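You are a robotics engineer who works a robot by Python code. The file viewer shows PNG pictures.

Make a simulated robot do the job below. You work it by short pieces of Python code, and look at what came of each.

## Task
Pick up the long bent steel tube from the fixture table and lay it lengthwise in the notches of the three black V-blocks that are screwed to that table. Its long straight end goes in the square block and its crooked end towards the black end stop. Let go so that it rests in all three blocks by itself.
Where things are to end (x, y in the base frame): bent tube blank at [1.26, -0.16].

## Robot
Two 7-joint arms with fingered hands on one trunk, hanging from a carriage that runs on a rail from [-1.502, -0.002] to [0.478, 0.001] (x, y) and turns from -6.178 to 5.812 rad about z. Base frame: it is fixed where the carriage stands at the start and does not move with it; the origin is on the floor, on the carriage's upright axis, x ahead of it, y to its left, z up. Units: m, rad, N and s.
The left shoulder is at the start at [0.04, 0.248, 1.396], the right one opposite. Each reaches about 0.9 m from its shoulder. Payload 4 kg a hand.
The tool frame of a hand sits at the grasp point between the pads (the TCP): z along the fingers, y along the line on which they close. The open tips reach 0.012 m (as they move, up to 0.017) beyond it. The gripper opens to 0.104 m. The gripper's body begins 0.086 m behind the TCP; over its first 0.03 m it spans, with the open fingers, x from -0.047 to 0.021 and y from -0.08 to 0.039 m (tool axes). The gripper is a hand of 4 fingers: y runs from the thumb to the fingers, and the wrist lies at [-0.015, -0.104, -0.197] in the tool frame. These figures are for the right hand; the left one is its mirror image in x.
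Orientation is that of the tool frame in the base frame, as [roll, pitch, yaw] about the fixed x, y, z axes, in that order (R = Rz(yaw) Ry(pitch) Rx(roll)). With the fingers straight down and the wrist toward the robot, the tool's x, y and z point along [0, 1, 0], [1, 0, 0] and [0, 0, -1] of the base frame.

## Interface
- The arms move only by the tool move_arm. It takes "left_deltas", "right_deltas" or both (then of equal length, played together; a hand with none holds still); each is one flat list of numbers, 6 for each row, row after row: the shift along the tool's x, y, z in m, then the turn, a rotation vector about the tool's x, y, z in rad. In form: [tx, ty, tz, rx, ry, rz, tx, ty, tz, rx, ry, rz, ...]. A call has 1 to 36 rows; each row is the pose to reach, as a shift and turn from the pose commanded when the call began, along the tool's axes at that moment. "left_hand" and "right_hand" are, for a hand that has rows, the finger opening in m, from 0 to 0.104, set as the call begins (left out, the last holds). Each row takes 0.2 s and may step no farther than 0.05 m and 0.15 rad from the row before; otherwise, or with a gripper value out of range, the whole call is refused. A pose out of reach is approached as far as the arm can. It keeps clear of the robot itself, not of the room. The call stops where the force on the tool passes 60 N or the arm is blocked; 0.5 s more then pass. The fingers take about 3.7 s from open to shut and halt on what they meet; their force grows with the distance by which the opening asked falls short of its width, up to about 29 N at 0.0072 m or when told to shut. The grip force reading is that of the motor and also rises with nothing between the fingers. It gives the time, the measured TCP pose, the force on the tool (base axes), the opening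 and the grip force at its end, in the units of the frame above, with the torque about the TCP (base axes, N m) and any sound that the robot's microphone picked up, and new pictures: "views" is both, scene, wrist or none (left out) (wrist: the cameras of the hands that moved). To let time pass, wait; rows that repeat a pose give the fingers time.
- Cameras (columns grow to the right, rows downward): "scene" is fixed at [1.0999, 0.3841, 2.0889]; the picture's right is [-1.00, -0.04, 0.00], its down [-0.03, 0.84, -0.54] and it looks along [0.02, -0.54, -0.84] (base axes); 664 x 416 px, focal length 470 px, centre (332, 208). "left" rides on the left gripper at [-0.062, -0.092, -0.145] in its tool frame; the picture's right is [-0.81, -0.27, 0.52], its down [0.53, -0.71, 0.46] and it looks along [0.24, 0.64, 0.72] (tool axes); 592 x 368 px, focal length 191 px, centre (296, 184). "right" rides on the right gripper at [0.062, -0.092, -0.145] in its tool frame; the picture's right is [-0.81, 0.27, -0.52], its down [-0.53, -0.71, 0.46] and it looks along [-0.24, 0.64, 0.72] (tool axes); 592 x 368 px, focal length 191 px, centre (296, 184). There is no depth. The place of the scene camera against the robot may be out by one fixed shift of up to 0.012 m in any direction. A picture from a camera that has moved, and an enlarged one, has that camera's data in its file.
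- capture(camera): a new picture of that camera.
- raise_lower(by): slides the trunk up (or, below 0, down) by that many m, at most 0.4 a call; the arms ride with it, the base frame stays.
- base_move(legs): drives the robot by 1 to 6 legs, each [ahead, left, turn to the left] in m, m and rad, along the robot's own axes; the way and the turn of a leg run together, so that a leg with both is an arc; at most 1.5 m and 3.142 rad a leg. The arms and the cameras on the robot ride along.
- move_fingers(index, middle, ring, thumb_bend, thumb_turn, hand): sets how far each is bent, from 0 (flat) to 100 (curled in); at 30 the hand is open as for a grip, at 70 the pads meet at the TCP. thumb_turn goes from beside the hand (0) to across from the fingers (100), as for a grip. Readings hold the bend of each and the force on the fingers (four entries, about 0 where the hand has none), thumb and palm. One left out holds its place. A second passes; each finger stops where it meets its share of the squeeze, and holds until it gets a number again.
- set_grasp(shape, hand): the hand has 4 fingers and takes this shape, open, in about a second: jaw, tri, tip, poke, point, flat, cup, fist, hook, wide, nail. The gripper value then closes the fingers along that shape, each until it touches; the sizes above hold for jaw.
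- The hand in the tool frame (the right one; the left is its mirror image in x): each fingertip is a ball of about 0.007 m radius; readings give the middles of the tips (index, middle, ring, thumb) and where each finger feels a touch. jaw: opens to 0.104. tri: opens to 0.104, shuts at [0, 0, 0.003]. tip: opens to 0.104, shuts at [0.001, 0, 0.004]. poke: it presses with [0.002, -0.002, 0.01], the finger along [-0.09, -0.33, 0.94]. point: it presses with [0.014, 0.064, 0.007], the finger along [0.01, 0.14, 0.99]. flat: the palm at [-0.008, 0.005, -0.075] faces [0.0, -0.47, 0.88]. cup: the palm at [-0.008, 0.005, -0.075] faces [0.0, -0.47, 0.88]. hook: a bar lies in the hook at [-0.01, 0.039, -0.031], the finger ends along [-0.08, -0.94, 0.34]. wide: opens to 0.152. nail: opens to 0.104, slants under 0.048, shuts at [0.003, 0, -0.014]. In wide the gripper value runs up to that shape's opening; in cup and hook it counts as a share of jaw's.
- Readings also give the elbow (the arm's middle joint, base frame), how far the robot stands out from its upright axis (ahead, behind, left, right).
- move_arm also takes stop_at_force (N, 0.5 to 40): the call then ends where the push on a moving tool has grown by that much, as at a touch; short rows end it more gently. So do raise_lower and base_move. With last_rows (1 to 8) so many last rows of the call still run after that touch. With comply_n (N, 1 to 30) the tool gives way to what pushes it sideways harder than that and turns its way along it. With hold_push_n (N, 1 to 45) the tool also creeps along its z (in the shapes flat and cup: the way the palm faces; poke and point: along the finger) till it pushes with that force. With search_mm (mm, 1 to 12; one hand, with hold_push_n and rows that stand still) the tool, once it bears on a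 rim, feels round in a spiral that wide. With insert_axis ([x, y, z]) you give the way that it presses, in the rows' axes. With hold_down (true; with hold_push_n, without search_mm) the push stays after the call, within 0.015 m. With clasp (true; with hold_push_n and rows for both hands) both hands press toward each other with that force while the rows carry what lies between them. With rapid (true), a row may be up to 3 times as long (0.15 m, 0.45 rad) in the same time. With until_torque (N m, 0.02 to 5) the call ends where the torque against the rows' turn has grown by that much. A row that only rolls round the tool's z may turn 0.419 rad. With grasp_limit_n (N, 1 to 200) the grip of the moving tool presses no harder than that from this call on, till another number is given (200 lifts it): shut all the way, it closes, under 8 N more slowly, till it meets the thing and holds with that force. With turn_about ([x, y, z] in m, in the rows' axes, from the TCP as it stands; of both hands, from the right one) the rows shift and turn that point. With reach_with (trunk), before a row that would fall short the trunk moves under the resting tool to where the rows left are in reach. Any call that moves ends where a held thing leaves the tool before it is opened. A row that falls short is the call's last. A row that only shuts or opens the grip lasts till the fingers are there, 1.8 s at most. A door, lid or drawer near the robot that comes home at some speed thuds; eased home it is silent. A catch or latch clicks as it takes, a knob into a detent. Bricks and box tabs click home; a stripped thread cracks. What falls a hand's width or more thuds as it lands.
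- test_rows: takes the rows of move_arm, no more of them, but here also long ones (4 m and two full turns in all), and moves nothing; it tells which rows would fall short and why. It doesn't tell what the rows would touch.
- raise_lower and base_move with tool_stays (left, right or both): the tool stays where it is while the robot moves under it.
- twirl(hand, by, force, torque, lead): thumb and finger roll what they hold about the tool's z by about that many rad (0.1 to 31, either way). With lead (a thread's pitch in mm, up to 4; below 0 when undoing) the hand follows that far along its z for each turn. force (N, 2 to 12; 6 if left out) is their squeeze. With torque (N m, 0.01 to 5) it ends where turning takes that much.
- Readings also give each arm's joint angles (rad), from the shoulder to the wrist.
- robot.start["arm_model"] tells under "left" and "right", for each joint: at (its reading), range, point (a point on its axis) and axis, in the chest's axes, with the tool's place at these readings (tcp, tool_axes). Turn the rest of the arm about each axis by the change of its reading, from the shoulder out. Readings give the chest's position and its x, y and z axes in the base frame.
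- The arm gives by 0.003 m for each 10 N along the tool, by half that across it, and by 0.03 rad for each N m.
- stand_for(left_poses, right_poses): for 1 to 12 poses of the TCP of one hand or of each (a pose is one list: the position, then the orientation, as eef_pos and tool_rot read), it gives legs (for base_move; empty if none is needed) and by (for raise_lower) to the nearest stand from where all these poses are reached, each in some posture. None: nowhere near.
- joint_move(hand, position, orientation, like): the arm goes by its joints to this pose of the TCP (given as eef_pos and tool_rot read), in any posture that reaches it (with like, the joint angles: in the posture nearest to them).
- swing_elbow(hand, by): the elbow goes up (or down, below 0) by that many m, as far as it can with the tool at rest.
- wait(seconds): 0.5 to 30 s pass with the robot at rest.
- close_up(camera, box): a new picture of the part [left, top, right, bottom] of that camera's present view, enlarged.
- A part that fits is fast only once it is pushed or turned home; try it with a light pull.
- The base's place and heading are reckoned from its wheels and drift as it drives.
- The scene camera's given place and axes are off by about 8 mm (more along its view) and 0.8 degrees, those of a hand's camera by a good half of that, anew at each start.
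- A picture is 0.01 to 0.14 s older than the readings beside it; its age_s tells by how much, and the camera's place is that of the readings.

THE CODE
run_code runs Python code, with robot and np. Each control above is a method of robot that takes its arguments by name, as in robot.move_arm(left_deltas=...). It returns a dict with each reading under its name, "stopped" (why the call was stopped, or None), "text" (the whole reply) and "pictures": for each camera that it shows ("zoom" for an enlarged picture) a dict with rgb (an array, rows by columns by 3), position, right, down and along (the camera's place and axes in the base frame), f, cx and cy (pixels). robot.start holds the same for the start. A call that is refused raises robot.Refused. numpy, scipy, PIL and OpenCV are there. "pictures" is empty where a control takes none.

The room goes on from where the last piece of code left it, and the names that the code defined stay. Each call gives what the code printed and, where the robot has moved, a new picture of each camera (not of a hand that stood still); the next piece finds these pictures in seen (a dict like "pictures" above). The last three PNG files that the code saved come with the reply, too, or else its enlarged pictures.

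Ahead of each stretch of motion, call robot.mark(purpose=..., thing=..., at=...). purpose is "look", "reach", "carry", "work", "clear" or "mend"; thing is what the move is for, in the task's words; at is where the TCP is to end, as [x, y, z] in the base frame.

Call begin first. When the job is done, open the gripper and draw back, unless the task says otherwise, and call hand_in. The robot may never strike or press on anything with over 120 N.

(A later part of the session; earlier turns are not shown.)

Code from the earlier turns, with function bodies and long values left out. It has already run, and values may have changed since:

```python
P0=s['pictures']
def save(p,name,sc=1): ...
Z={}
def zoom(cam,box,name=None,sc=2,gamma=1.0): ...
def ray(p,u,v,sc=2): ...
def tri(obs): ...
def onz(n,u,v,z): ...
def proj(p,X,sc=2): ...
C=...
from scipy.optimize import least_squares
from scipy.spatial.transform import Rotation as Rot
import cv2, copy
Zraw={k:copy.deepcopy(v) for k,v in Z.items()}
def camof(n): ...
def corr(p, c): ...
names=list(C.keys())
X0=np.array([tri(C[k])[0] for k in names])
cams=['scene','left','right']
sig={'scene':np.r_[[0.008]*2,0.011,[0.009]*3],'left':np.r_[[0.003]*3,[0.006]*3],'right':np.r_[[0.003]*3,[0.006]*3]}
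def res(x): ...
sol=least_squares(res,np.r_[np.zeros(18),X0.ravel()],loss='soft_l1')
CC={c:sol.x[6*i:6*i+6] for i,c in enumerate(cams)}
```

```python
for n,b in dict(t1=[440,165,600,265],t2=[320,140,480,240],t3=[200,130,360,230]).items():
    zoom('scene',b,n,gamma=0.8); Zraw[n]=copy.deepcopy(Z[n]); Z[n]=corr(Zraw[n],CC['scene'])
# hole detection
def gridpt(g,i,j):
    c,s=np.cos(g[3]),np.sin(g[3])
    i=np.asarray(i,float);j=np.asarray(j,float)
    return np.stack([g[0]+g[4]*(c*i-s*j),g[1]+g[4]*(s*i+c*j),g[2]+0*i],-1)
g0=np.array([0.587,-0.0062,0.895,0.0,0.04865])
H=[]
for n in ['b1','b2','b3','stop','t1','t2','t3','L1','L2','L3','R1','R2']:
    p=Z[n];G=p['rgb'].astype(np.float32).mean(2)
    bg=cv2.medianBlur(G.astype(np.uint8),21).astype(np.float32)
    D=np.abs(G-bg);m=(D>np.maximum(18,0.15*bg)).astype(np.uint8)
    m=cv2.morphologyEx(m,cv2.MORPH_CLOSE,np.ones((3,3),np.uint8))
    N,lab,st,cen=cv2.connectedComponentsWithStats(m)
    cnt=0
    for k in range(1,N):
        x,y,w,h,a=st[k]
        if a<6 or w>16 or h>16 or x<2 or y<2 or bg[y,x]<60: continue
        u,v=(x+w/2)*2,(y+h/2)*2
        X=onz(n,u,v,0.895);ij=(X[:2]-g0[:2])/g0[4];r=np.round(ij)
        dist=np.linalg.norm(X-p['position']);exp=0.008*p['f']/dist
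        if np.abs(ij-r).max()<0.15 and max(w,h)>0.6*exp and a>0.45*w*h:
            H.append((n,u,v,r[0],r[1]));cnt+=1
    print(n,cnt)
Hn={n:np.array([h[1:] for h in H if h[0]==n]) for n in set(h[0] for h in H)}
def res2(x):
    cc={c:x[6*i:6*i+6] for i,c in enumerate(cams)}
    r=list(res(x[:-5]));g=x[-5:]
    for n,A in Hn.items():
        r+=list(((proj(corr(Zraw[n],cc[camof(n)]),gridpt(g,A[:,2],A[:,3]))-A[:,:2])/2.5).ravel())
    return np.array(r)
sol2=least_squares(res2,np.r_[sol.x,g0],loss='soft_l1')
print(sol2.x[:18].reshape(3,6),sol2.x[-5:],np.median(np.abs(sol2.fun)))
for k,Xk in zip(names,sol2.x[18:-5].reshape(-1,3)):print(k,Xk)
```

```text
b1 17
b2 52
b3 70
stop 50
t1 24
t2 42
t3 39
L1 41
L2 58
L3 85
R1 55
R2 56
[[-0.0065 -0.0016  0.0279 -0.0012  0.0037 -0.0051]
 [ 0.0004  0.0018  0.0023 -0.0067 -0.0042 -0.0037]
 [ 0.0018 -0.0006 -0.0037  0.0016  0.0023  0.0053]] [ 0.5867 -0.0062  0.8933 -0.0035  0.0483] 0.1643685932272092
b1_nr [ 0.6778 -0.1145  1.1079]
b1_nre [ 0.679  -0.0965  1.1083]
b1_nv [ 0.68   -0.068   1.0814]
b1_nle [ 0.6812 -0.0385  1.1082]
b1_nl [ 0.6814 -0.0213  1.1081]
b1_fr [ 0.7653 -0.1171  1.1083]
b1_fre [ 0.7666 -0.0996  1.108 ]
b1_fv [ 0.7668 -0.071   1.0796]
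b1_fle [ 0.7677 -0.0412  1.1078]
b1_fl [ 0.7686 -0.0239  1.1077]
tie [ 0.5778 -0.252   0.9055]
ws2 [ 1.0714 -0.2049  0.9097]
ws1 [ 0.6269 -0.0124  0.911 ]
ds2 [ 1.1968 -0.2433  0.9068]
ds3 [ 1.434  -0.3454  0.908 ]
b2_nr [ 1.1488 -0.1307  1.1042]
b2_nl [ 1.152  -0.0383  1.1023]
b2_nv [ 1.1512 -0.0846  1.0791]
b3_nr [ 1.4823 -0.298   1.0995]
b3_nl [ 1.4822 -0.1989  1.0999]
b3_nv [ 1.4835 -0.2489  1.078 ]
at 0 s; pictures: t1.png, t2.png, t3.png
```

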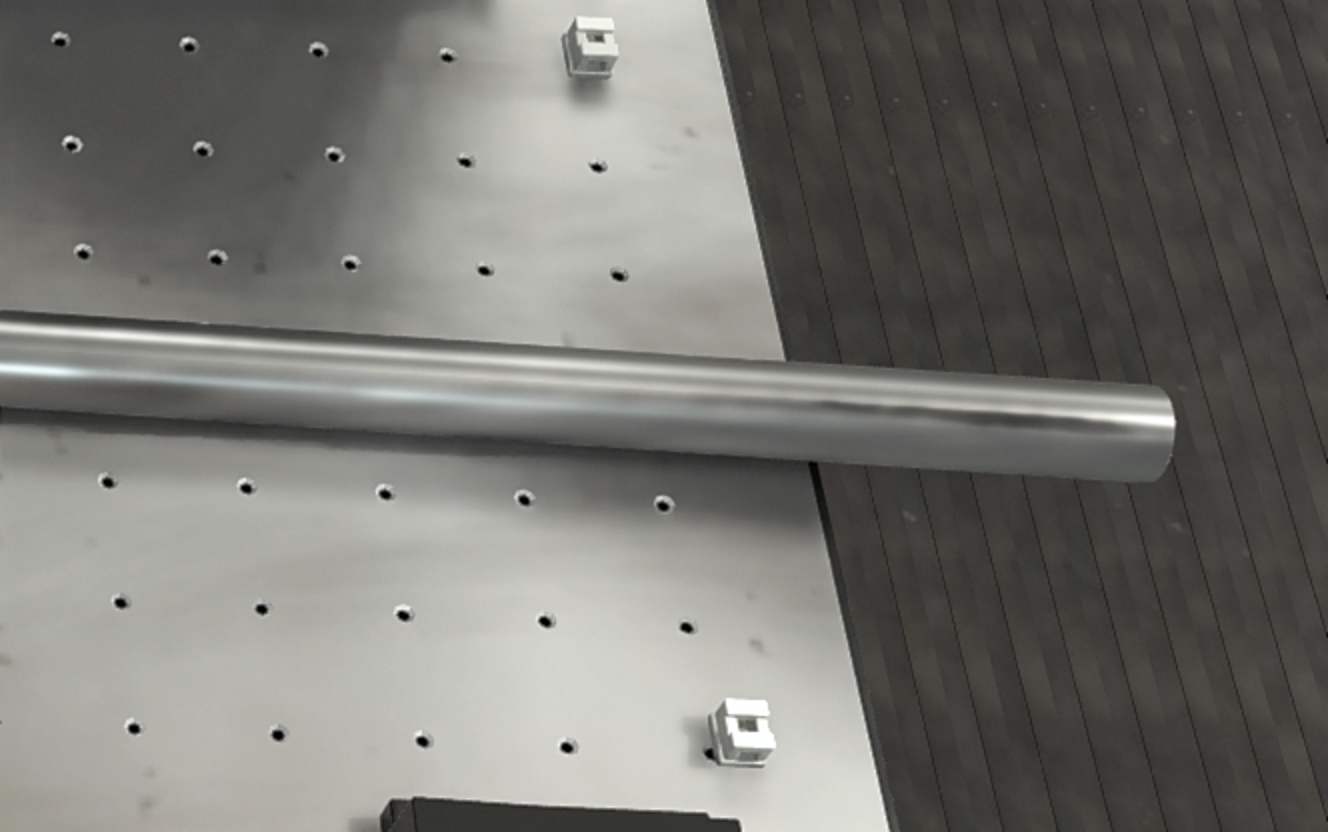

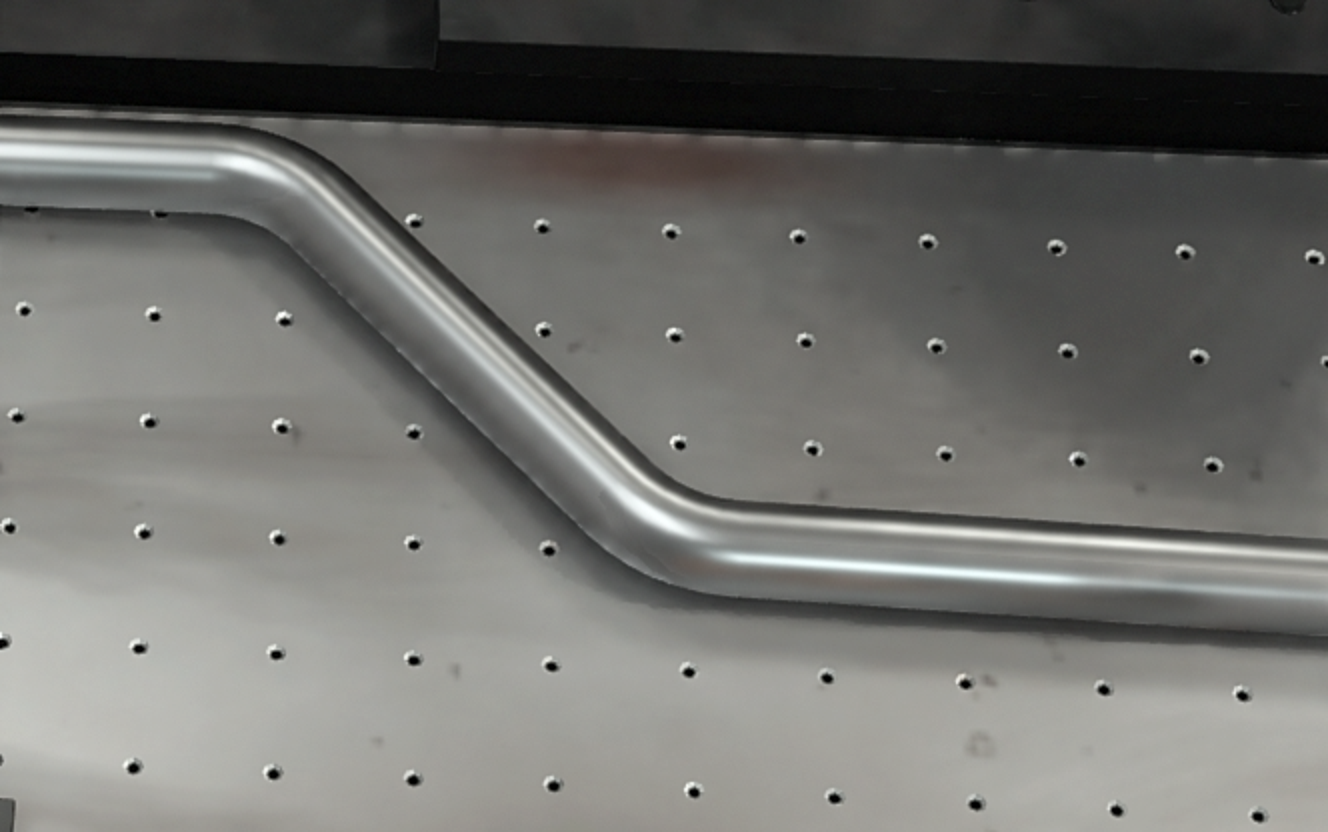

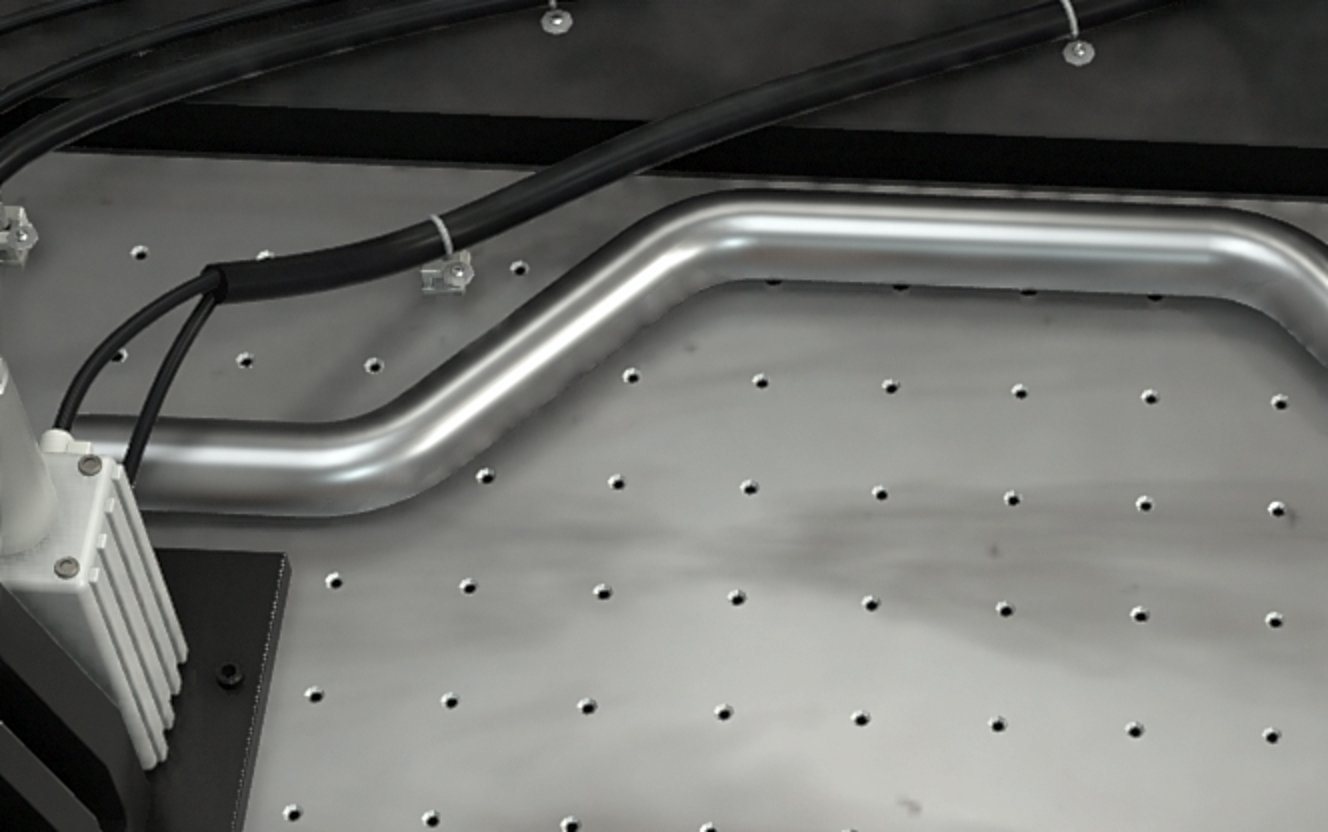

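```python
CC={c:sol2.x[6*i:6*i+6] for i,c in enumerate(cams)}
for n in Zraw: Z[n]=corr(Zraw[n],CC[camof(n)])
zc=0.8933+0.0167
print('dia',[np.linalg.norm(np.cross(ray(Z[n],u,v1)[1],ray(Z[n],u,v2)[1]))*np.linalg.norm(onz(n,u,(v1+v2)/2,zc)-Z[n]['position']) for n,u,v1,v2 in [('t1',1100,381,479),('t1',900,368,466),('t2',900,510,606),('t3',900,196,285)]])
for n,u,v in [('t1',1163,433),('t1',800,411),('t1',0,359),('t2',1328,587),('t2',760,550),('t2',668,544),('t2',560,440),('t2',350,238),('t2',278,171),('t2',200,168),('t3',800,236),('t3',700,231),('t3',600,303),('t3',450,414),('t3',372,473),('t3',300,470),('t3',150,464)]:
    print(n,u,v,onz(n,u,v,zc))
print('R end',onz('R2',313,634,zc),onz('R1',677,293,zc),'L end',onz('L1',705,153,zc))
print('R ctr',onz('R2',478,440,zc),onz('R2',700,187,zc),onz('R1',540,594,zc),onz('R1',710,550,zc))
print('L ctr',onz('L3',960,500,zc),onz('L3',650,325,zc),onz('L3',540,145,zc))
print('hose fork',tri([('t3',215,280),('L1',750,43),('R1',738,293)]))
print('fit up',tri([('t3',62,428),('L1',610,88),('R1',680,180)]))
print('fit low',tri([('L1',652,197),('R1',633,262)]))
print('tie hose',tri([('t3',443,236),('L1',900,65),('R1',744,420)]))
print('tie',tri([('t3',447,272),('L1',899,92),('R1',729,426)]))
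print('stop plate corner -y near',tri([('stop',462,194),('L1',230,122)]),'+y',tri([('stop',392,375),('L1',165,190)]))
print('white top near -y',tri([('stop',203,166),('L1',170,69)]),'+y',tri([('stop',136,311),('L1',119,121)]))
for u,v in [(563,168),(634,172),(537,431),(608,434)]: print('b2 top',onz('b2',u,v,1.103))
for u,v in [(501,388),(555,390),(450,589),(505,591)]: print('b3 top',onz('b3',u,v,1.0997))
zoom('scene',[0,215,100,280],'stop2',gamma=0.45)
zoom('left',[235,0,295,40],'Lstop',gamma=0.5)
zoom('right',[290,40,350,90],'Rend',gamma=0.6)
for n in ['stop2','Lstop','Rend']: Zraw[n]=copy.deepcopy(Z[n]); Z[n]=corr(Zraw[n],CC[camof(n)])
```

```text
dia [np.float64(0.03414141009946224), np.float64(0.034202503864993634), np.float64(0.0338126426219777), np.float64(0.03330371622242031)]
t1 1163 433 [ 0.4139 -0.3714  0.91  ]
t1 800 411 [ 0.5389 -0.3746  0.91  ]
t1 0 359 [ 0.8168 -0.3832  0.91  ]
t2 1328 587 [ 0.7009 -0.3801  0.91  ]
t2 760 550 [ 0.8995 -0.3863  0.91  ]
t2 668 544 [ 0.9318 -0.3873  0.91  ]
t2 560 440 [ 0.969 -0.43   0.91 ]
t2 350 238 [ 1.0451 -0.5174  0.91  ]
t2 278 171 [ 1.0724 -0.5477  0.91  ]
t2 200 168 [ 1.1017 -0.5477  0.91  ]
t3 800 236 [ 1.2509 -0.5478  0.91  ]
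t3 700 231 [ 1.2887 -0.5484  0.91  ]
t3 600 303 [ 1.3225 -0.5126  0.91  ]
t3 450 414 [ 1.3715 -0.4594  0.91  ]
t3 372 473 [ 1.3962 -0.4319  0.91  ]
t3 300 470 [ 1.4223 -0.432   0.91  ]
t3 150 464 [ 1.4768 -0.4321  0.91  ]
R end [ 0.4195 -0.3699  0.91  ] [ 1.5224 -0.4307  0.91  ] L end [ 1.5057 -0.4376  0.91  ]
R ctr [ 0.5231 -0.3732  0.91  ] [ 0.7473 -0.3836  0.91  ] [ 0.9995 -0.4601  0.91  ] [ 1.1819 -0.5514  0.91  ]
L ctr [ 0.5314 -0.3799  0.91  ] [ 0.7475 -0.3818  0.91  ] [ 1.0095 -0.4754  0.91  ]
hose fork (array([ 1.4494, -0.4717,  0.9674]), [0.0008, 0.0013, 0.0005])
fit up (array([ 1.4814, -0.3848,  0.9938]), [0.0022, 0.0004, 0.0018])
fit low (array([ 1.4826, -0.3853,  0.9198]), [0.0002, 0.0002])
tie hose (array([ 1.3828, -0.5335,  0.9188]), [0.0008, 0.0007, 0.0009])
tie (array([ 1.3818, -0.5271,  0.9066]), [0.0003, 0.0008, 0.0007])
stop plate corner -y near (array([ 1.7509, -0.1693,  1.0785]), [0.0005, 0.0005]) +y (array([ 1.7529, -0.0958,  1.0752]), [0.0011, 0.0011])
white top near -y (array([ 1.821 , -0.1536,  1.1202]), [0.0003, 0.0003]) +y (array([ 1.8228, -0.0955,  1.119 ]), [0.0007, 0.0007])
b2 top [ 1.1725 -0.1313  1.103 ]
b2 top [ 1.1489 -0.1309  1.103 ]
b2 top [ 1.1744 -0.0377  1.103 ]
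b2 top [ 1.1519 -0.0377  1.103 ]
b3 top [ 1.5052 -0.2981  1.0997]
b3 top [ 1.4823 -0.2982  1.0997]
b3 top [ 1.5046 -0.1989  1.0997]
b3 top [ 1.4823 -0.199   1.0997]
at 0 s; pictures: stop2.png, Lstop.png, Rend.png
```

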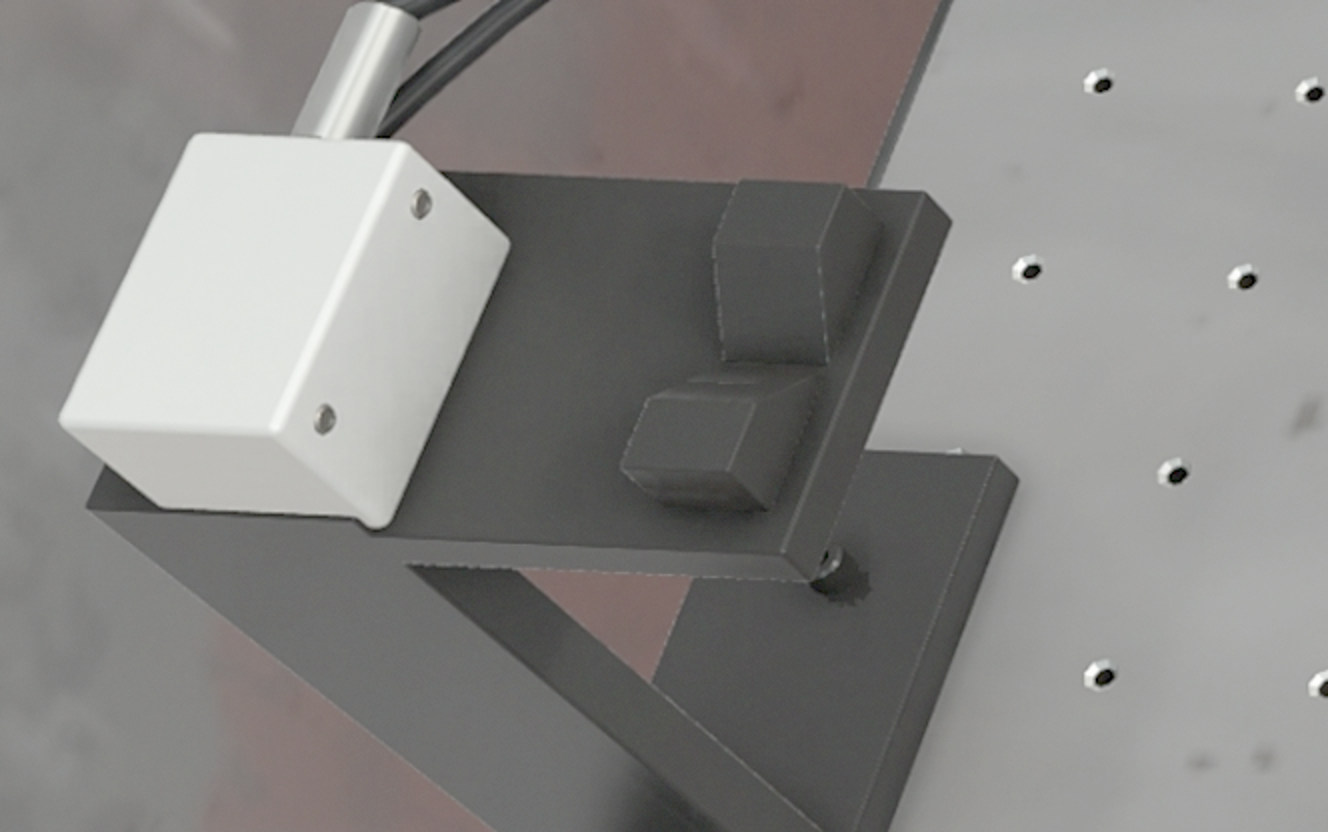

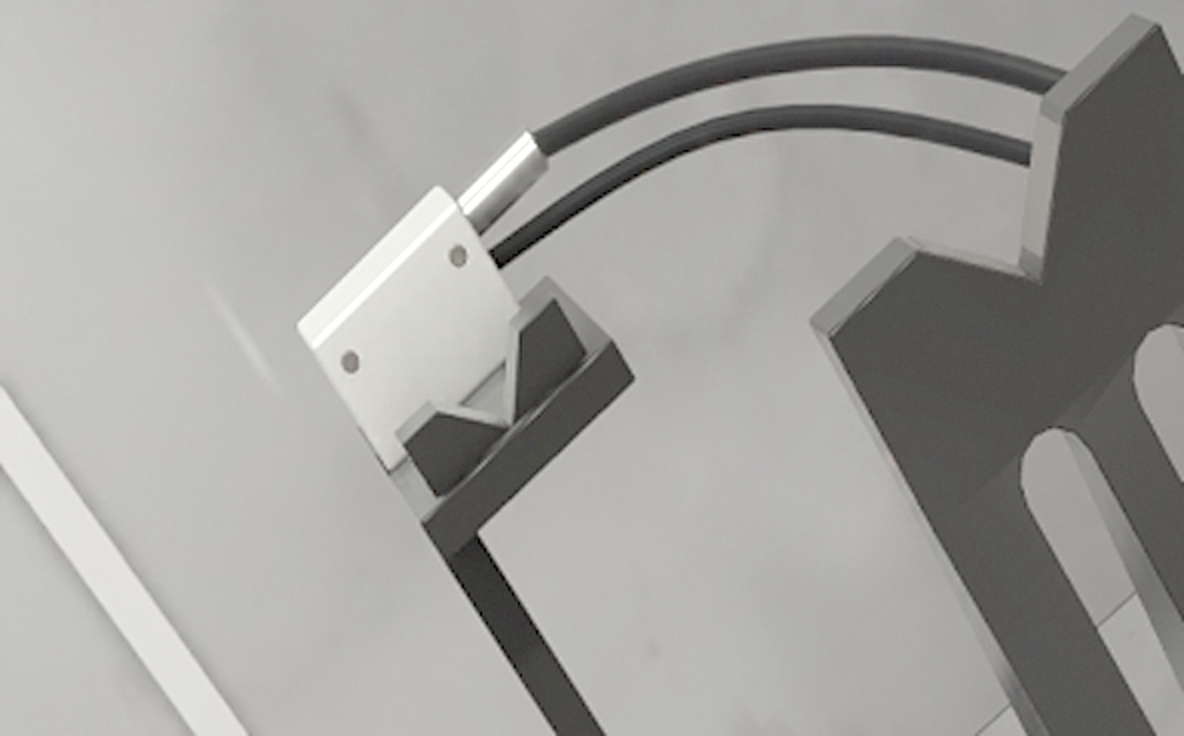

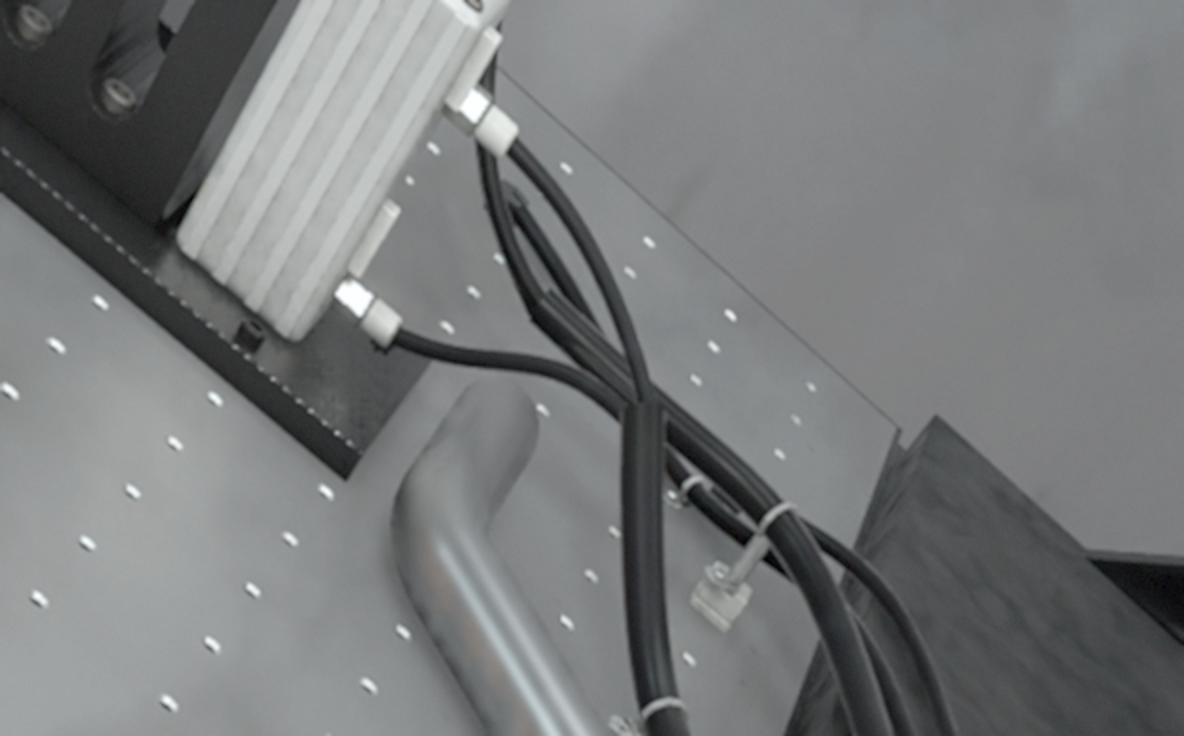

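```python
print('stop V',tri([('stop2',825,368),('Lstop',511,426)]),'white',tri([('stop2',405,143),('Lstop',452,200)]),tri([('stop2',276,430),('Lstop',312,347)]))
print('end',onz('Rend',497,422,zc))
# clamp rod: vertical
print('cyl top',tri([('b3',668,391),('L1',562,79)]),tri([('b3',652,465),('L1',514,124)]))
def ony(n,u,v,y):
    o,d=ray(Z[n],u,v);return o+d*(y-o[1])/d[1]
print('collar',tri([('b3',570,330),('R1',704,2)]))
for u,v in [(570,330),(540,250),(478,98),(207,90)]:print(ony('b3',u,v,-0.335))
Zraw['S']=P0['scene'];Z['S']=corr(P0['scene'],CC['scene'])
Zraw['R0']=P0['right'];Z['R0']=corr(P0['right'],CC['right'])
Zraw['L0']=P0['left'];Z['L0']=corr(P0['left'],CC['left'])
print('black plate corner',tri([('b3',82,107),('R1',858,297)]))
for u,v in [(512,97),(125,90),(515,152),(372,143)]:print('panel foot',onz('S',2*u,2*v,0.92))
TUBE=np.array([[0.416,-0.371],[0.9318,-0.3875],[1.0724,-0.548],[1.2887,-0.5485],[1.396,-0.432],[1.515,-0.432]])
L=np.linalg.norm(np.diff(TUBE,axis=0),axis=1);COM=((TUBE[1:]+TUBE[:-1])/2*L[:,None]).sum(0)/L.sum();print(L.sum(),COM)
def Rtool(ang,tilt=0):
    y=np.array([np.cos(ang),np.sin(ang),0]);z=np.array([0,0,-1.]);M=np.stack([np.cross(y,z),y,z],1)
    return M@Rot.from_rotvec([tilt,0,0]).as_matrix()
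def pose(p,R): return [float(a) for a in np.r_[p,Rot.from_matrix(R).as_euler('xyz')]]
dBC=(TUBE[2]-TUBE[1])/L[1];aR=np.arctan2(dBC[1],dBC[0])+np.pi/2
dAB=(TUBE[1]-TUBE[0])/L[0];aL=np.arctan2(dAB[1],dAB[0])-np.pi/2
print(aR,aL)
gR=np.r_[COM,0.908];gL=np.r_[TUBE[0]+dAB*0.21,0.908]
sh=[np.array(a) for a in [[0,0,0],[-0.09,0,0.01],[-0.09,0.05,0.24],[0.0,0.3,0.24],[0.29,0.3,0.24],[0.29,0.3,0.19]]]
for idx in [[0,1,2],[0,1,2,3],[4,5],[0,1,2,3,4,5]]:
    r=robot.stand_for(left_poses=[pose(gL+sh[i],Rtool(aL)) for i in idx],right_poses=[pose(gR+sh[i],Rtool(aR)) for i in idx])
    print(idx,r['text'])
```

```text
stop V (array([ 1.7568, -0.1321,  1.0781]), [0.0001, 0.0001]) white (array([ 1.8235, -0.1545,  1.1167]), [0.0, 0.0]) (array([ 1.8246, -0.0962,  1.1152]), [0.0003, 0.0003])
end [ 1.5094 -0.4318  0.91  ]
cyl top (array([ 1.4603, -0.3522,  1.0241]), [0.0, 0.0]) (array([ 1.4604, -0.3124,  1.0231]), [0.0001, 0.0001])
collar (array([ 1.4841, -0.3325,  1.0934]), [0.0014, 0.0014])
[ 1.4851 -0.335   1.0923]
[ 1.4841 -0.335   1.148 ]
[ 1.4844 -0.335   1.2426]
[ 1.5903 -0.335   1.2415]
black plate corner (array([ 1.8448, -0.5975,  0.9156]), [0.0002, 0.0002])
panel foot [ 0.537  -0.8402  0.92  ]
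panel foot [ 1.8612 -0.809   0.92  ]
panel foot [ 0.567  -0.5976  0.92  ]
panel foot [ 1.0153 -0.6129  0.92  ]
1.2231229165102855 [ 0.9834 -0.4441]
0.7194031412571301 -1.6027745650152754
[0, 1, 2] legs: [[0.4489, 0.0005, 0.0], [0.0, 0.0, -0.262]]
by: -0.2
[0, 1, 2, 3] legs: [[0.4489, 0.0005, 0.0], [0.0, 0.0, -0.262]]
by: -0.2
[4, 5] legs: [[0.4746, 0.0005, 0.0], [0.0, 0.0, 0.524]]
by: -0.1
[0, 1, 2, 3, 4, 5] legs: None
by: None
at 0 s; pictures: scene
```

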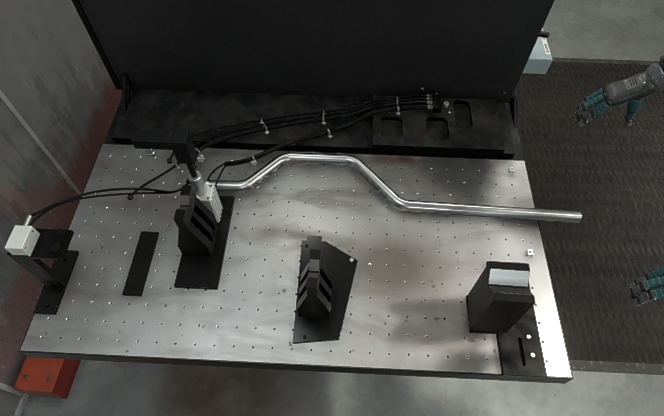

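```python
AM=robot.start['arm_model']
def fk(side,q):
    m=AM[side];R=np.eye(3);t=np.zeros(3);pts=[]
    for i in range(7):
        p=np.array(m['point'][i]);a=np.array(m['axis'][i]);a=a/np.linalg.norm(a)
        pts.append(R@p+t)
        Ri=Rot.from_rotvec(a*(q[i]-m['at'][i])).as_matrix()
        t=t+R@(p-Ri@p);R=R@Ri
    return R@np.array(m['tcp'])+t,R@np.array(m['tool_axes']).T,np.array(pts)
def Rz(a): return Rot.from_rotvec([0,0,a]).as_matrix()
def ik(side,p,R,stand,q0,w=0.02):
    c=np.array([stand[0],0,stand[2]]);Rb=Rz(stand[1])
    pc=Rb.T@(p-c);Rc=Rb.T@R;rg=np.array(AM[side]['range'])
    q0=np.clip(q0,rg[:,0]+1e-3,rg[:,1]-1e-3)
    def f(q):
        a,B,_=fk(side,q)
        return np.r_[(a-pc)*10,Rot.from_matrix(Rc.T@B).as_rotvec()*3,w*(q-q0)]
    s=least_squares(f,q0,bounds=(rg[:,0],rg[:,1]))
    a,B,pts=fk(side,s.x)
    return s.x,np.linalg.norm(a-pc),np.linalg.norm(s.fun[3:6])/3,pts@Rb.T+c
def cur(r,side): return np.array(r[side+'_eef_pos']),Rot.from_euler('xyz',r[side+'_tool_rot']).as_matrix()
def delta(p0,R0,p,R): return [float(a) for a in np.r_[R0.T@(np.asarray(p)-p0),Rot.from_matrix(R0.T@R).as_rotvec()]]
p0,R0=cur(robot.start,'right')
# hand pointing to the left (+y), swept under the chest
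Rs=np.stack([[0,0,1.],[1,0,0],[0,1,0]],1)
print(np.linalg.det(Rs))
for z in [0.9,1.0,1.1,1.15,1.2,1.25]:
    rows=delta(p0,R0,[0.35,-0.1,z],Rs)
    for x in [0.3,0.25,0.2,0.15,0.1,0.05]: rows+=delta(p0,R0,[x,0.0,z],Rs)
    print(z,robot.test_rows(right_deltas=rows)['text'])
```

```text
1.0
0.9 every row is in reach
right fingertips at the last pose, as now bent (base frame): [[0.107, 0.003, 0.906], [0.108, 0.004, 0.889], [0.108, 0.0, 0.872], [-0.01, 0.002, 0.9]]
1.0 every row is in reach
right fingertips at the last pose, as now bent (base frame): [[0.107, 0.003, 1.006], [0.108, 0.004, 0.989], [0.108, 0.0, 0.972], [-0.01, 0.002, 1.0]]
1.1 every row is in reach
right fingertips at the last pose, as now bent (base frame): [[0.107, 0.003, 1.106], [0.108, 0.004, 1.089], [0.108, 0.0, 1.072], [-0.01, 0.002, 1.1]]
1.15 right hand would fall short: row 5, 6 (row 5: joint 4 at its end (1 is at the shoulder); short by 0.03 m and 0.0 rad; another posture of the arm reaches the last pose; with reach_with the robot looks for a place from which the rows are in reach)
right fingertips at the last pose, as now bent (base frame): [[0.107, 0.003, 1.156], [0.108, 0.004, 1.139], [0.108, 0.0, 1.122], [-0.01, 0.002, 1.15]]
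1.2 right hand would fall short: row 2, 3, 4, 5, 6, 7 (row 2: joint 4 at its end (1 is at the shoulder); short by 0.013 m and 0.0 rad; the last pose is in reach with the trunk moved by 0.05 m; with reach_with the robot looks for a place from which the rows are in reach)
right fingertips at the last pose, as now bent (base frame): [[0.107, 0.003, 1.206], [0.108, 0.004, 1.189], [0.108, 0.0, 1.172], [-0.01, 0.002, 1.2]]
1.25 right hand would fall short: row 1, 2, 3, 4, 5, 6, 7 (row 1: joint 4 at its end (1 is at the shoulder); short by 0.027 m and 0.087 rad; the last pose is in reach with the trunk moved by 0.1 m; with reach_with the robot looks for a place from which the rows are in reach)
right fingertips at the last pose, as now bent (base frame): [[0.107, 0.003, 1.256], [0.108, 0.004, 1.239], [0.108, 0.0, 1.222], [-0.01, 0.002, 1.25]]
at 0 s; pictures: scene
```

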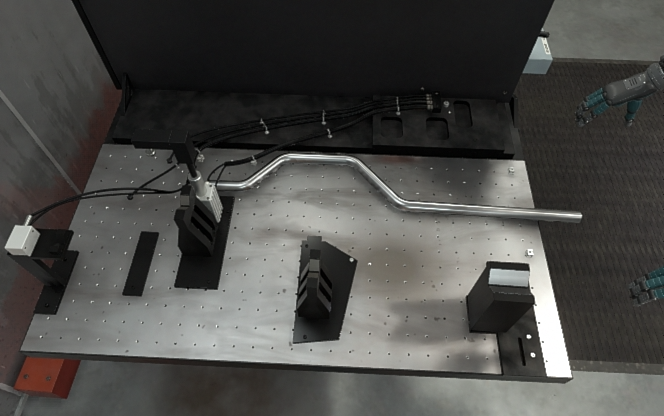

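```python
def mk(z,y):
    z=np.array(z,float);z/=np.linalg.norm(z);y=np.array(y,float);y-=z*(y@z);y/=np.linalg.norm(y);return np.stack([np.cross(y,z),y,z],1)
for Rs in [mk([0,1,0.5],[-1,0,1]),mk([-1,1,0.3],[0,0,1]),mk([-1,0.3,0.5],[0,0,1])]:
    rows=delta(p0,R0,[0.3,-0.1,1.0],Rs)
    zs=np.arange(1.05,1.42,0.025)
    for z in zs: rows+=delta(p0,R0,[0.03,0.0,z],Rs)
    try: print(robot.test_rows(right_deltas=rows)['text'])
    except robot.Refused as e: print(e)
print(list(zip(range(2,20),np.round(zs,3))))
qL0=np.array(robot.start['left_joint angles']);qR0=np.array(robot.start['right_joint angles'])
for st in [(0.45,-0.26,1.2),(0.478,-0.26,1.3),(0.478,-0.1,1.3),(0.478,0,1.3),(0.4,-0.2,1.3),(0.478,-0.2,1.396)]:
    print(st)
    for side,g,a,q0 in [('left',gL,aL,qL0),('right',gR,aR,qR0)]:
        q,e,er,pts=ik(side,g,Rtool(a),st,q0);print(' ',side,q,round(e,4),round(er,3),'elbow',pts[3],'wrist',pts[5])
```

```text
right hand would fall short: row 1, 2, 8, 9, 10, 11, 12, 13, 14, 15, 16 (row 1: joint 6 at its end (1 is at the shoulder); short by 0.036 m and 0.209 rad; no clear posture reaches the last pose from here; with reach_with the robot looks for a place from which the rows are in reach)
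right fingertips at the last pose, as now bent (base frame): [[-0.018, -0.013, 1.432], [-0.008, -0.018, 1.444], [0.004, -0.027, 1.454], [0.073, 0.019, 1.366]]
right hand would fall short: row 1, 2, 7, 8, 9, 10, 11, 12, 13, 14, 15, 16 (row 1: joint 6 at its end (1 is at the shoulder); short by 0.045 m and 0.262 rad; no clear posture reaches the last pose from here; with reach_with the robot looks for a place from which the rows are in reach)
right fingertips at the last pose, as now bent (base frame): [[0.031, -0.011, 1.457], [0.043, 0.002, 1.458], [0.057, 0.011, 1.458], [0.019, 0.01, 1.343]]
right hand would fall short: row 1, 2, 8, 9, 10, 11, 12, 13, 14, 15, 16 (row 1: joint 6 at its end (1 is at the shoulder); short by 0.097 m and 0.628 rad; no clear posture reaches the last pose from here; with reach_with the robot looks for a place from which the rows are in reach)
right fingertips at the last pose, as now bent (base frame): [[0.049, -0.012, 1.453], [0.053, 0.004, 1.455], [0.061, 0.019, 1.453], [0.003, 0.008, 1.347]]
[(2, np.float64(1.05)), (3, np.float64(1.075)), (4, np.float64(1.1)), (5, np.float64(1.125)), (6, np.float64(1.15)), (7, np.float64(1.175)), (8, np.float64(1.2)), (9, np.float64(1.225)), (10, np.float64(1.25)), (11, np.float64(1.275)), (12, np.float64(1.3)), (13, np.float64(1.325)), (14, np.float64(1.35)), (15, np.float64(1.375)), (16, np.float64(1.4))]
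(0.45, -0.26, 1.2)
  left [ 0.8486 -0.2997 -1.3785  1.5775  0.6341 -1.3029  0.3219] 0.0 0.0 elbow [0.7425 0.0501 1.0054] wrist [ 0.6443 -0.2738  1.1053]
  right [-1.0657  2.5656  0.3279  1.3361  0.1281  0.5968  1.6641] 0.0001 0.0 elbow [ 0.63   -0.479   1.3089] wrist [ 0.9146 -0.5242  1.1052]
(0.478, -0.26, 1.3)
  left [ 0.737  -0.2783 -1.5427  1.4677  0.522  -1.1085  0.3613] 0.0 0.0 elbow [0.7477 0.0623 1.0759] wrist [ 0.6443 -0.2738  1.1053]
  right [-1.1519  2.5656  0.2328  1.4464  0.4811  0.438   1.2645] 0.0211 0.028 elbow [ 0.6645 -0.4831  1.3849] wrist [ 0.8963 -0.5177  1.1211]
(0.478, -0.1, 1.3)
  left [ 0.6986 -0.396  -1.5932  1.376   0.569  -1.08    0.2424] 0.0 0.0 elbow [0.7107 0.0718 1.0795] wrist [ 0.6443 -0.2738  1.1053]
  right [-1.0928  2.5362 -0.037   1.4908  0.8844  0.5333  0.9571] 0.0 0.0 elbow [ 0.7238 -0.4606  1.3952] wrist [ 0.9147 -0.5242  1.1052]
(0.478, 0, 1.3)
  left [ 0.5702 -0.4014 -1.5714  1.3991  0.5167 -1.0925  0.106 ] 0.0123 0.028 elbow [0.6727 0.0931 1.0588] wrist [ 0.6455 -0.2561  1.1008]
  right [-0.9913  2.3726 -0.1089  1.5751  0.829   0.4832  0.9275] 0.0 0.0 elbow [ 0.728  -0.4762  1.4009] wrist [ 0.9147 -0.5242  1.1052]
(0.4, -0.2, 1.3)
  left [ 0.7543 -0.2787 -1.4297  1.3476  0.6434 -1.0614  0.1178] 0.0 0.0 elbow [0.6718 0.0772 1.0818] wrist [ 0.6443 -0.2738  1.1053]
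  right [-1.1519  2.5656  0.2481  1.36    0.4268  0.4357  1.375 ] 0.0511 0.07 elbow [ 0.6153 -0.4707  1.3851] wrist [ 0.8664 -0.5085  1.14  ]
(0.478, -0.2, 1.396)
  left [ 0.622  -0.3293 -1.6433  1.2087  0.4859 -0.8745  0.2663] 0.0 0.0 elbow [0.7077 0.07   1.1533] wrist [ 0.6443 -0.2737  1.1054]
  right [-1.1519  2.5656  0.0795  1.5745  1.0289  0.3658  0.7304] 0.0784 0.077 elbow [ 0.6903 -0.4745  1.4792] wrist [ 0.8672 -0.5029  1.1751]
at 0 s; pictures: scene
```

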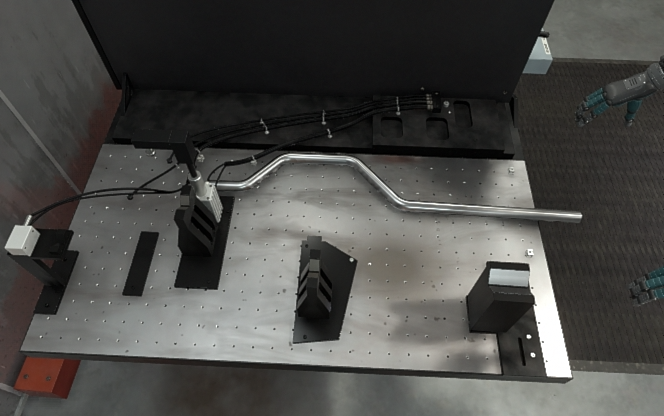

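```python
path=[np.array(a) for a in [[0,0,0.1],[0,0,0],[-0.09,0,0.01],[-0.09,0.05,0.24],[0.0,0.25,0.24],[0.29,0.3,0.24],[0.29,0.3,0.19],[0.25,0.27,0.30]]]
print(robot.stand_for(right_poses=[pose(gR+s,Rtool(aR)) for s in path])['text'])
for st in [(0.475,0.3,1.396),(0.475,0.4,1.396),(0.475,0.52,1.396)]:
    print(st);q=qR0
    pS=Rz(st[1])@np.array([0.4418,-0.4924,0])+[st[0],0,1.18];print('hand after drive',pS,'left',Rz(st[1])@np.array([0.459,-0.025,0])+[st[0],0,1.2])
    for s in path:
        q,e,er,pts=ik('right',gR+s,Rtool(aR),st,q);print(' ',q,round(e,4),round(er,3),'elbow',pts[3],'reach',round(np.linalg.norm(pts[5]-pts[1]),3))
```

```text
legs: [[0.4746, 0.0005, 0.0], [0.0, 0.0, 0.524]]
by: 0.0
(0.475, 0.3, 1.396)
hand after drive [ 1.0426 -0.3398  1.18  ] left [0.9209 0.1118 1.2   ]
  [-0.3522  2.0403 -0.7599  1.7415  0.6857  0.4294  0.8748] 0.0 0.0 elbow [ 0.7371 -0.4917  1.5085] reach 0.483
  [-0.815   1.7553 -0.2797  1.5307  0.5032  0.3566  0.8944] 0.0001 0.0 elbow [ 0.7364 -0.5146  1.4097] reach 0.53
  [-0.4736  1.88   -0.8481  1.7781  1.12    0.4601  0.2698] 0.0 0.0 elbow [ 0.7308 -0.5116  1.4551] reach 0.474
  [-0.0214  2.5656 -1.0713  2.249   0.8775  0.533   0.7753] 0.0001 0.0 elbow [ 0.6649 -0.4098  1.6531] reach 0.348
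  [-0.3152  2.5656 -0.3107  2.2911  1.8391  0.1313  0.3116] 0.0001 0.001 elbow [ 0.7468 -0.369   1.6408] reach 0.336
  [-1.1519  2.5524  0.4487  1.0327  2.8623 -0.5412 -0.717 ] 0.0013 0.003 elbow [ 0.8893 -0.3087  1.4835] reach 0.618
  [-1.1519  2.5479  0.3934  1.1493  2.8623 -0.3896 -0.7083] 0.0207 0.04 elbow [ 0.8889 -0.3115  1.4822] reach 0.601
  [-0.8715  2.4727  0.2998  1.2817  2.8325 -0.5402 -0.679 ] 0.0 0.0 elbow [ 0.8523 -0.3462  1.5411] reach 0.579
(0.475, 0.4, 1.396)
hand after drive [ 1.0737 -0.2815  1.18  ] left [0.9075 0.1557 1.2   ]
  [-0.1723  2.0522 -1.0454  1.7694  0.8227  0.4873  0.7343] 0.0 0.0 elbow [ 0.7594 -0.4749  1.5182] reach 0.476
  [-0.2244  1.7359 -0.9517  1.5589  0.6749  0.4007  0.7295] 0.0 0.0 elbow [ 0.7567 -0.5024  1.42  ] reach 0.524
  [-0.1065  1.859  -1.2844  1.789   1.1359  0.5104  0.2271] 0.0 0.0 elbow [ 0.7472 -0.5014  1.4587] reach 0.472
  [ 0.1479  2.5656 -1.2891  2.2674  0.7514  0.5244  0.8162] 0.0001 0.0 elbow [ 0.6601 -0.41    1.6506] reach 0.343
  [-0.0438  2.3479 -0.5263  2.3569  0.9481 -0.0707  1.0467] 0.0 0.0 elbow [ 0.736  -0.4221  1.6112] reach 0.316
  [-0.9916  2.5656  0.0873  1.1669  0.2068  0.4812  2.1194] 0.0001 0.0 elbow [ 0.9029 -0.278   1.5201] reach 0.598
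  [-1.1141  2.538   0.1583  1.1261  0.2209  0.4288  2.0619] 0.0 0.0 elbow [ 0.9142 -0.2794  1.4878] reach 0.605
  [-0.7086  2.5426 -0.0649  1.396   0.1841  0.4879  2.1214] 0.0 0.0 elbow [ 0.8619 -0.3063  1.5787] reach 0.558
(0.475, 0.52, 1.396)
hand after drive [ 1.1031 -0.2078  1.18  ] left [0.8858 0.2064 1.2   ]
  [-0.0822  2.0835 -1.3141  1.7833  1.0076  0.6061  0.5723] 0.0 0.0 elbow [ 0.7971 -0.4443  1.5282] reach 0.473
  [-0.0788  1.7866 -1.2956  1.5731  1.0063  0.5402  0.4832] 0.0 0.0 elbow [ 0.8037 -0.4704  1.4359] reach 0.521
  [-0.0644  1.8719 -1.515   1.7839  1.2823  0.6772  0.1344] 0.0 0.0 elbow [ 0.7968 -0.4694  1.4627] reach 0.473
  [ 0.4675  2.5656 -1.5643  2.24    0.3586  0.4866  1.0765] 0.0102 0.014 elbow [ 0.634  -0.4284  1.6241] reach 0.351
  [ 0.1699  2.3887 -0.825   2.4218  0.6181 -0.0419  1.3188] 0.0 0.0 elbow [ 0.7369 -0.4107  1.6178] reach 0.297
  [-0.8582  2.5656 -0.2186  1.3065  0.6304  0.48    1.8031] 0.0001 0.0 elbow [ 0.917  -0.243   1.5489] reach 0.575
  [-0.9736  2.507  -0.1293  1.2691  0.6474  0.4202  1.733 ] 0.0 0.0 elbow [ 0.931  -0.2503  1.5164] reach 0.581
  [-0.5802  2.5656 -0.352   1.5096  0.5291  0.493   1.8412] 0.0 0.0 elbow [ 0.873 -0.272  1.603] reach 0.535
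at 0 s; pictures: scene
```

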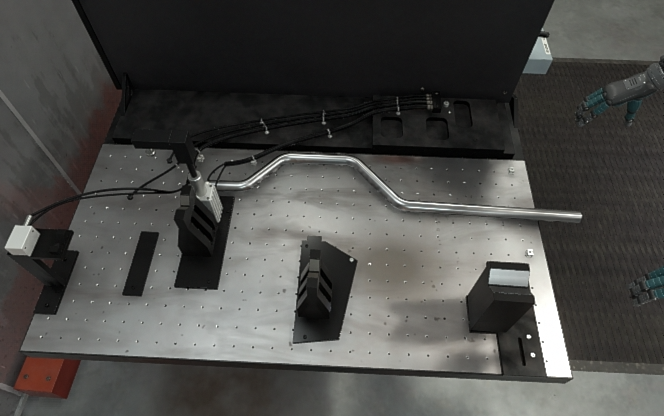

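```python
robot.mark(purpose='reach',thing='long bent steel tube',at=[0.983,-0.444,0.908])
th=0.45
v=Rz(-th/2)@np.array([0.472,0,0])*(th/2)/np.sin(th/2)
r=robot.base_move(legs=[[float(v[0]),float(v[1]),th]])
print(r['text'])
```

```text
time_s: 2.9
left_eef_pos: [0.8912, 0.1751, 1.2041]
left_tool_rot: [3.141, -0.001, 2.017]
left_force: [-0.4, 0.3, -0.6]
left_wrist_torque: [0.01, -0.03, -0.03]
left_gripper_width: 0.1037
left_grip_force: 0.1
left_shape: jaw
left_bend: [30.0, 30.0, 30.0, 30.0, 97.0]
left_finger forces: [0.1, 0.0, 0.2, 0.1, 0.0, 0.0]
left_fingertips: [[-0.0059, 0.0574, 0.0039], [0.0109, 0.0592, 0.004], [0.0278, 0.0596, 0.0001], [-0.0001, -0.0599, 0.0025]]
left_joint angles: [0.929, 0.197, -1.004, 2.04, 0.38, -2.0, 1.143]
left_elbow: [0.6201, 0.3907, 1.217]
right_eef_pos: [1.0765, -0.2541, 1.1799]
right_tool_rot: [-3.139, -0.002, 2.019]
right_force: [-0.1, -0.3, 0.0]
right_wrist_torque: [0.02, -0.02, 0.0]
right_gripper_width: 0.1037
right_grip_force: 0.1
right_shape: jaw
right_bend: [30.0, 30.0, 30.0, 30.0, 97.0]
right_finger forces: [0.0, 0.0, 0.0, 0.0, 0.0, 0.0]
right_fingertips: [[0.0058, 0.058, 0.003], [-0.0115, 0.0593, 0.0034], [-0.0277, 0.059, -0.0008], [-0.0001, -0.0587, 0.002]]
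right_joint angles: [-0.204, 2.555, -0.583, 2.087, 0.997, 0.129, 1.353]
right_elbow: [0.763, -0.3485, 1.6466]
trunk travel left (down, up): [-0.518, 0.245]
robot x, y, heading: [0.4682, 0.0021, 0.448]
stands out: [0.535, 0.094, 0.361, 0.555]
chest position: [0.4651, 0.0006, 1.3961]
chest axes: [[0.9017, 0.4323, -0.0003], [-0.4323, 0.9017, 0.0], [0.0003, 0.0002, 1.0]]
at 3 s; pictures: scene, right, left
```

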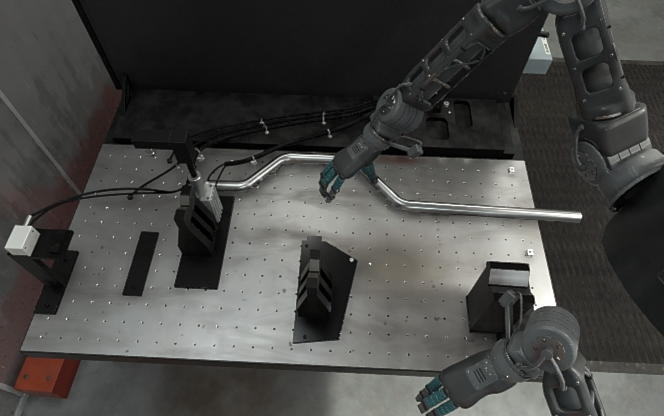

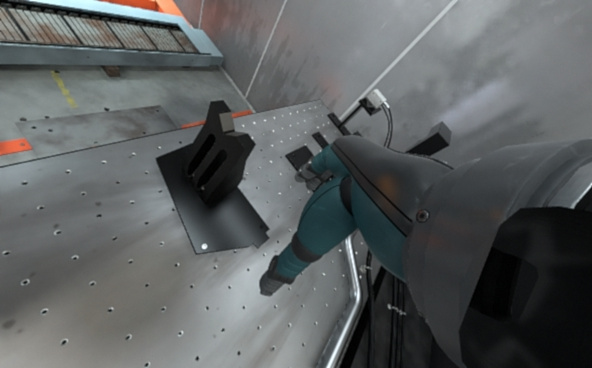

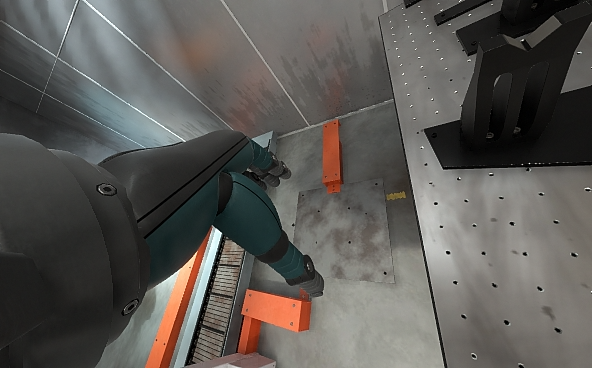

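```python
r1=r
def zz(cam,box,n,gamma=0.7):
    zoom(cam,box,n,gamma=gamma);Zraw[n]=copy.deepcopy(Z[n]);Z[n]=corr(Zraw[n],CC[camof(n)]);return Z[n]
def holes(n,g,tol=0.25):
    p=Z[n];G=p['rgb'].astype(np.float32).mean(2)
    bg=cv2.medianBlur(G.astype(np.uint8),31).astype(np.float32)
    D=np.abs(G-bg);m=(D>np.maximum(16,0.15*bg)).astype(np.uint8)
    m=cv2.morphologyEx(m,cv2.MORPH_CLOSE,np.ones((3,3),np.uint8))
    N,lab,st,cen=cv2.connectedComponentsWithStats(m);out=[]
    for k in range(1,N):
        x,y,w,h,a=st[k]
        if a<6 or w>28 or h>28 or x<2 or y<2 or x+w>G.shape[1]-2 or y+h>G.shape[0]-2 or bg[y,x]<55: continue
        u,v=(x+w/2)*2,(y+h/2)*2
        X=onz(n,u,v,g[2]);ij=Rz(-g[3])[:2,:2]@(X[:2]-g[:2])/g[4];rr=np.round(ij)
        if not(0<=rr[0]<=26 and -11<=rr[1]<=1): continue
        exp=0.008*p['f']/((X-p['position'])@p['along'])
        if np.abs(ij-rr).max()<tol and 2*exp>max(w,h)>0.6*exp and a>0.45*w*h: out.append((u,v,rr[0],rr[1],*((ij-rr)*g[4])))
    out=np.array(out);print(n,len(out),np.median(out[:,4:],0),np.std(out[:,4:],0));return out[:,:4]
g=sol2.x[-5:]
zz('right',[0,150,330,368],'R5');zz('left',[380,160,592,368],'L5')
zz('right',[130,80,330,260],'R4');zz('left',[380,0,592,180],'L4');zz('scene',[300,145,400,215],'h1')
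for n in ['R4','R5','L4','L5']: Hn[n]=holes(n,g)
p,R=cur(r1,'right');print(proj(Z['h1'],p+np.array(r1['right_fingertips'])@R.T))
Xs=dict(zip(names,sol2.x[18:-5].reshape(-1,3)))
for n in ['R4','L4']:
    for k in ['ws2','ds2','b2_nr','b2_nl','b2_nv']: print(n,k,proj(Z[n],Xs[k]))
```

```text
R4 62 [-0.0073  0.0016] [0.0012 0.0006]
R5 69 [-0.0062  0.0022] [0.0022 0.0014]
L4 47 [-0.0064  0.0021] [0.0014 0.0012]
L5 23 [-0.0076  0.002 ] [0.0003 0.0003]
[[454.9391 639.5303]
 [413.2817 574.1639]
 [381.8985 497.8012]
 [990.1972 419.0558]]
R4 ws2 [503.5042 677.4754]
R4 ds2 [733.1627 595.7791]
R4 b2_nr [670.861  271.6226]
R4 b2_nl [532.1034  88.0733]
R4 b2_nv [585.698  219.2478]
L4 ws2 [1339.2379  592.8676]
L4 ds2 [1279.0858  336.4097]
L4 b2_nr [1202.2847   23.865 ]
L4 b2_nl [746.9934 198.8971]
L4 b2_nv [922.2505 194.9196]
at 3 s; pictures: R4.png, L4.png, h1.png
```

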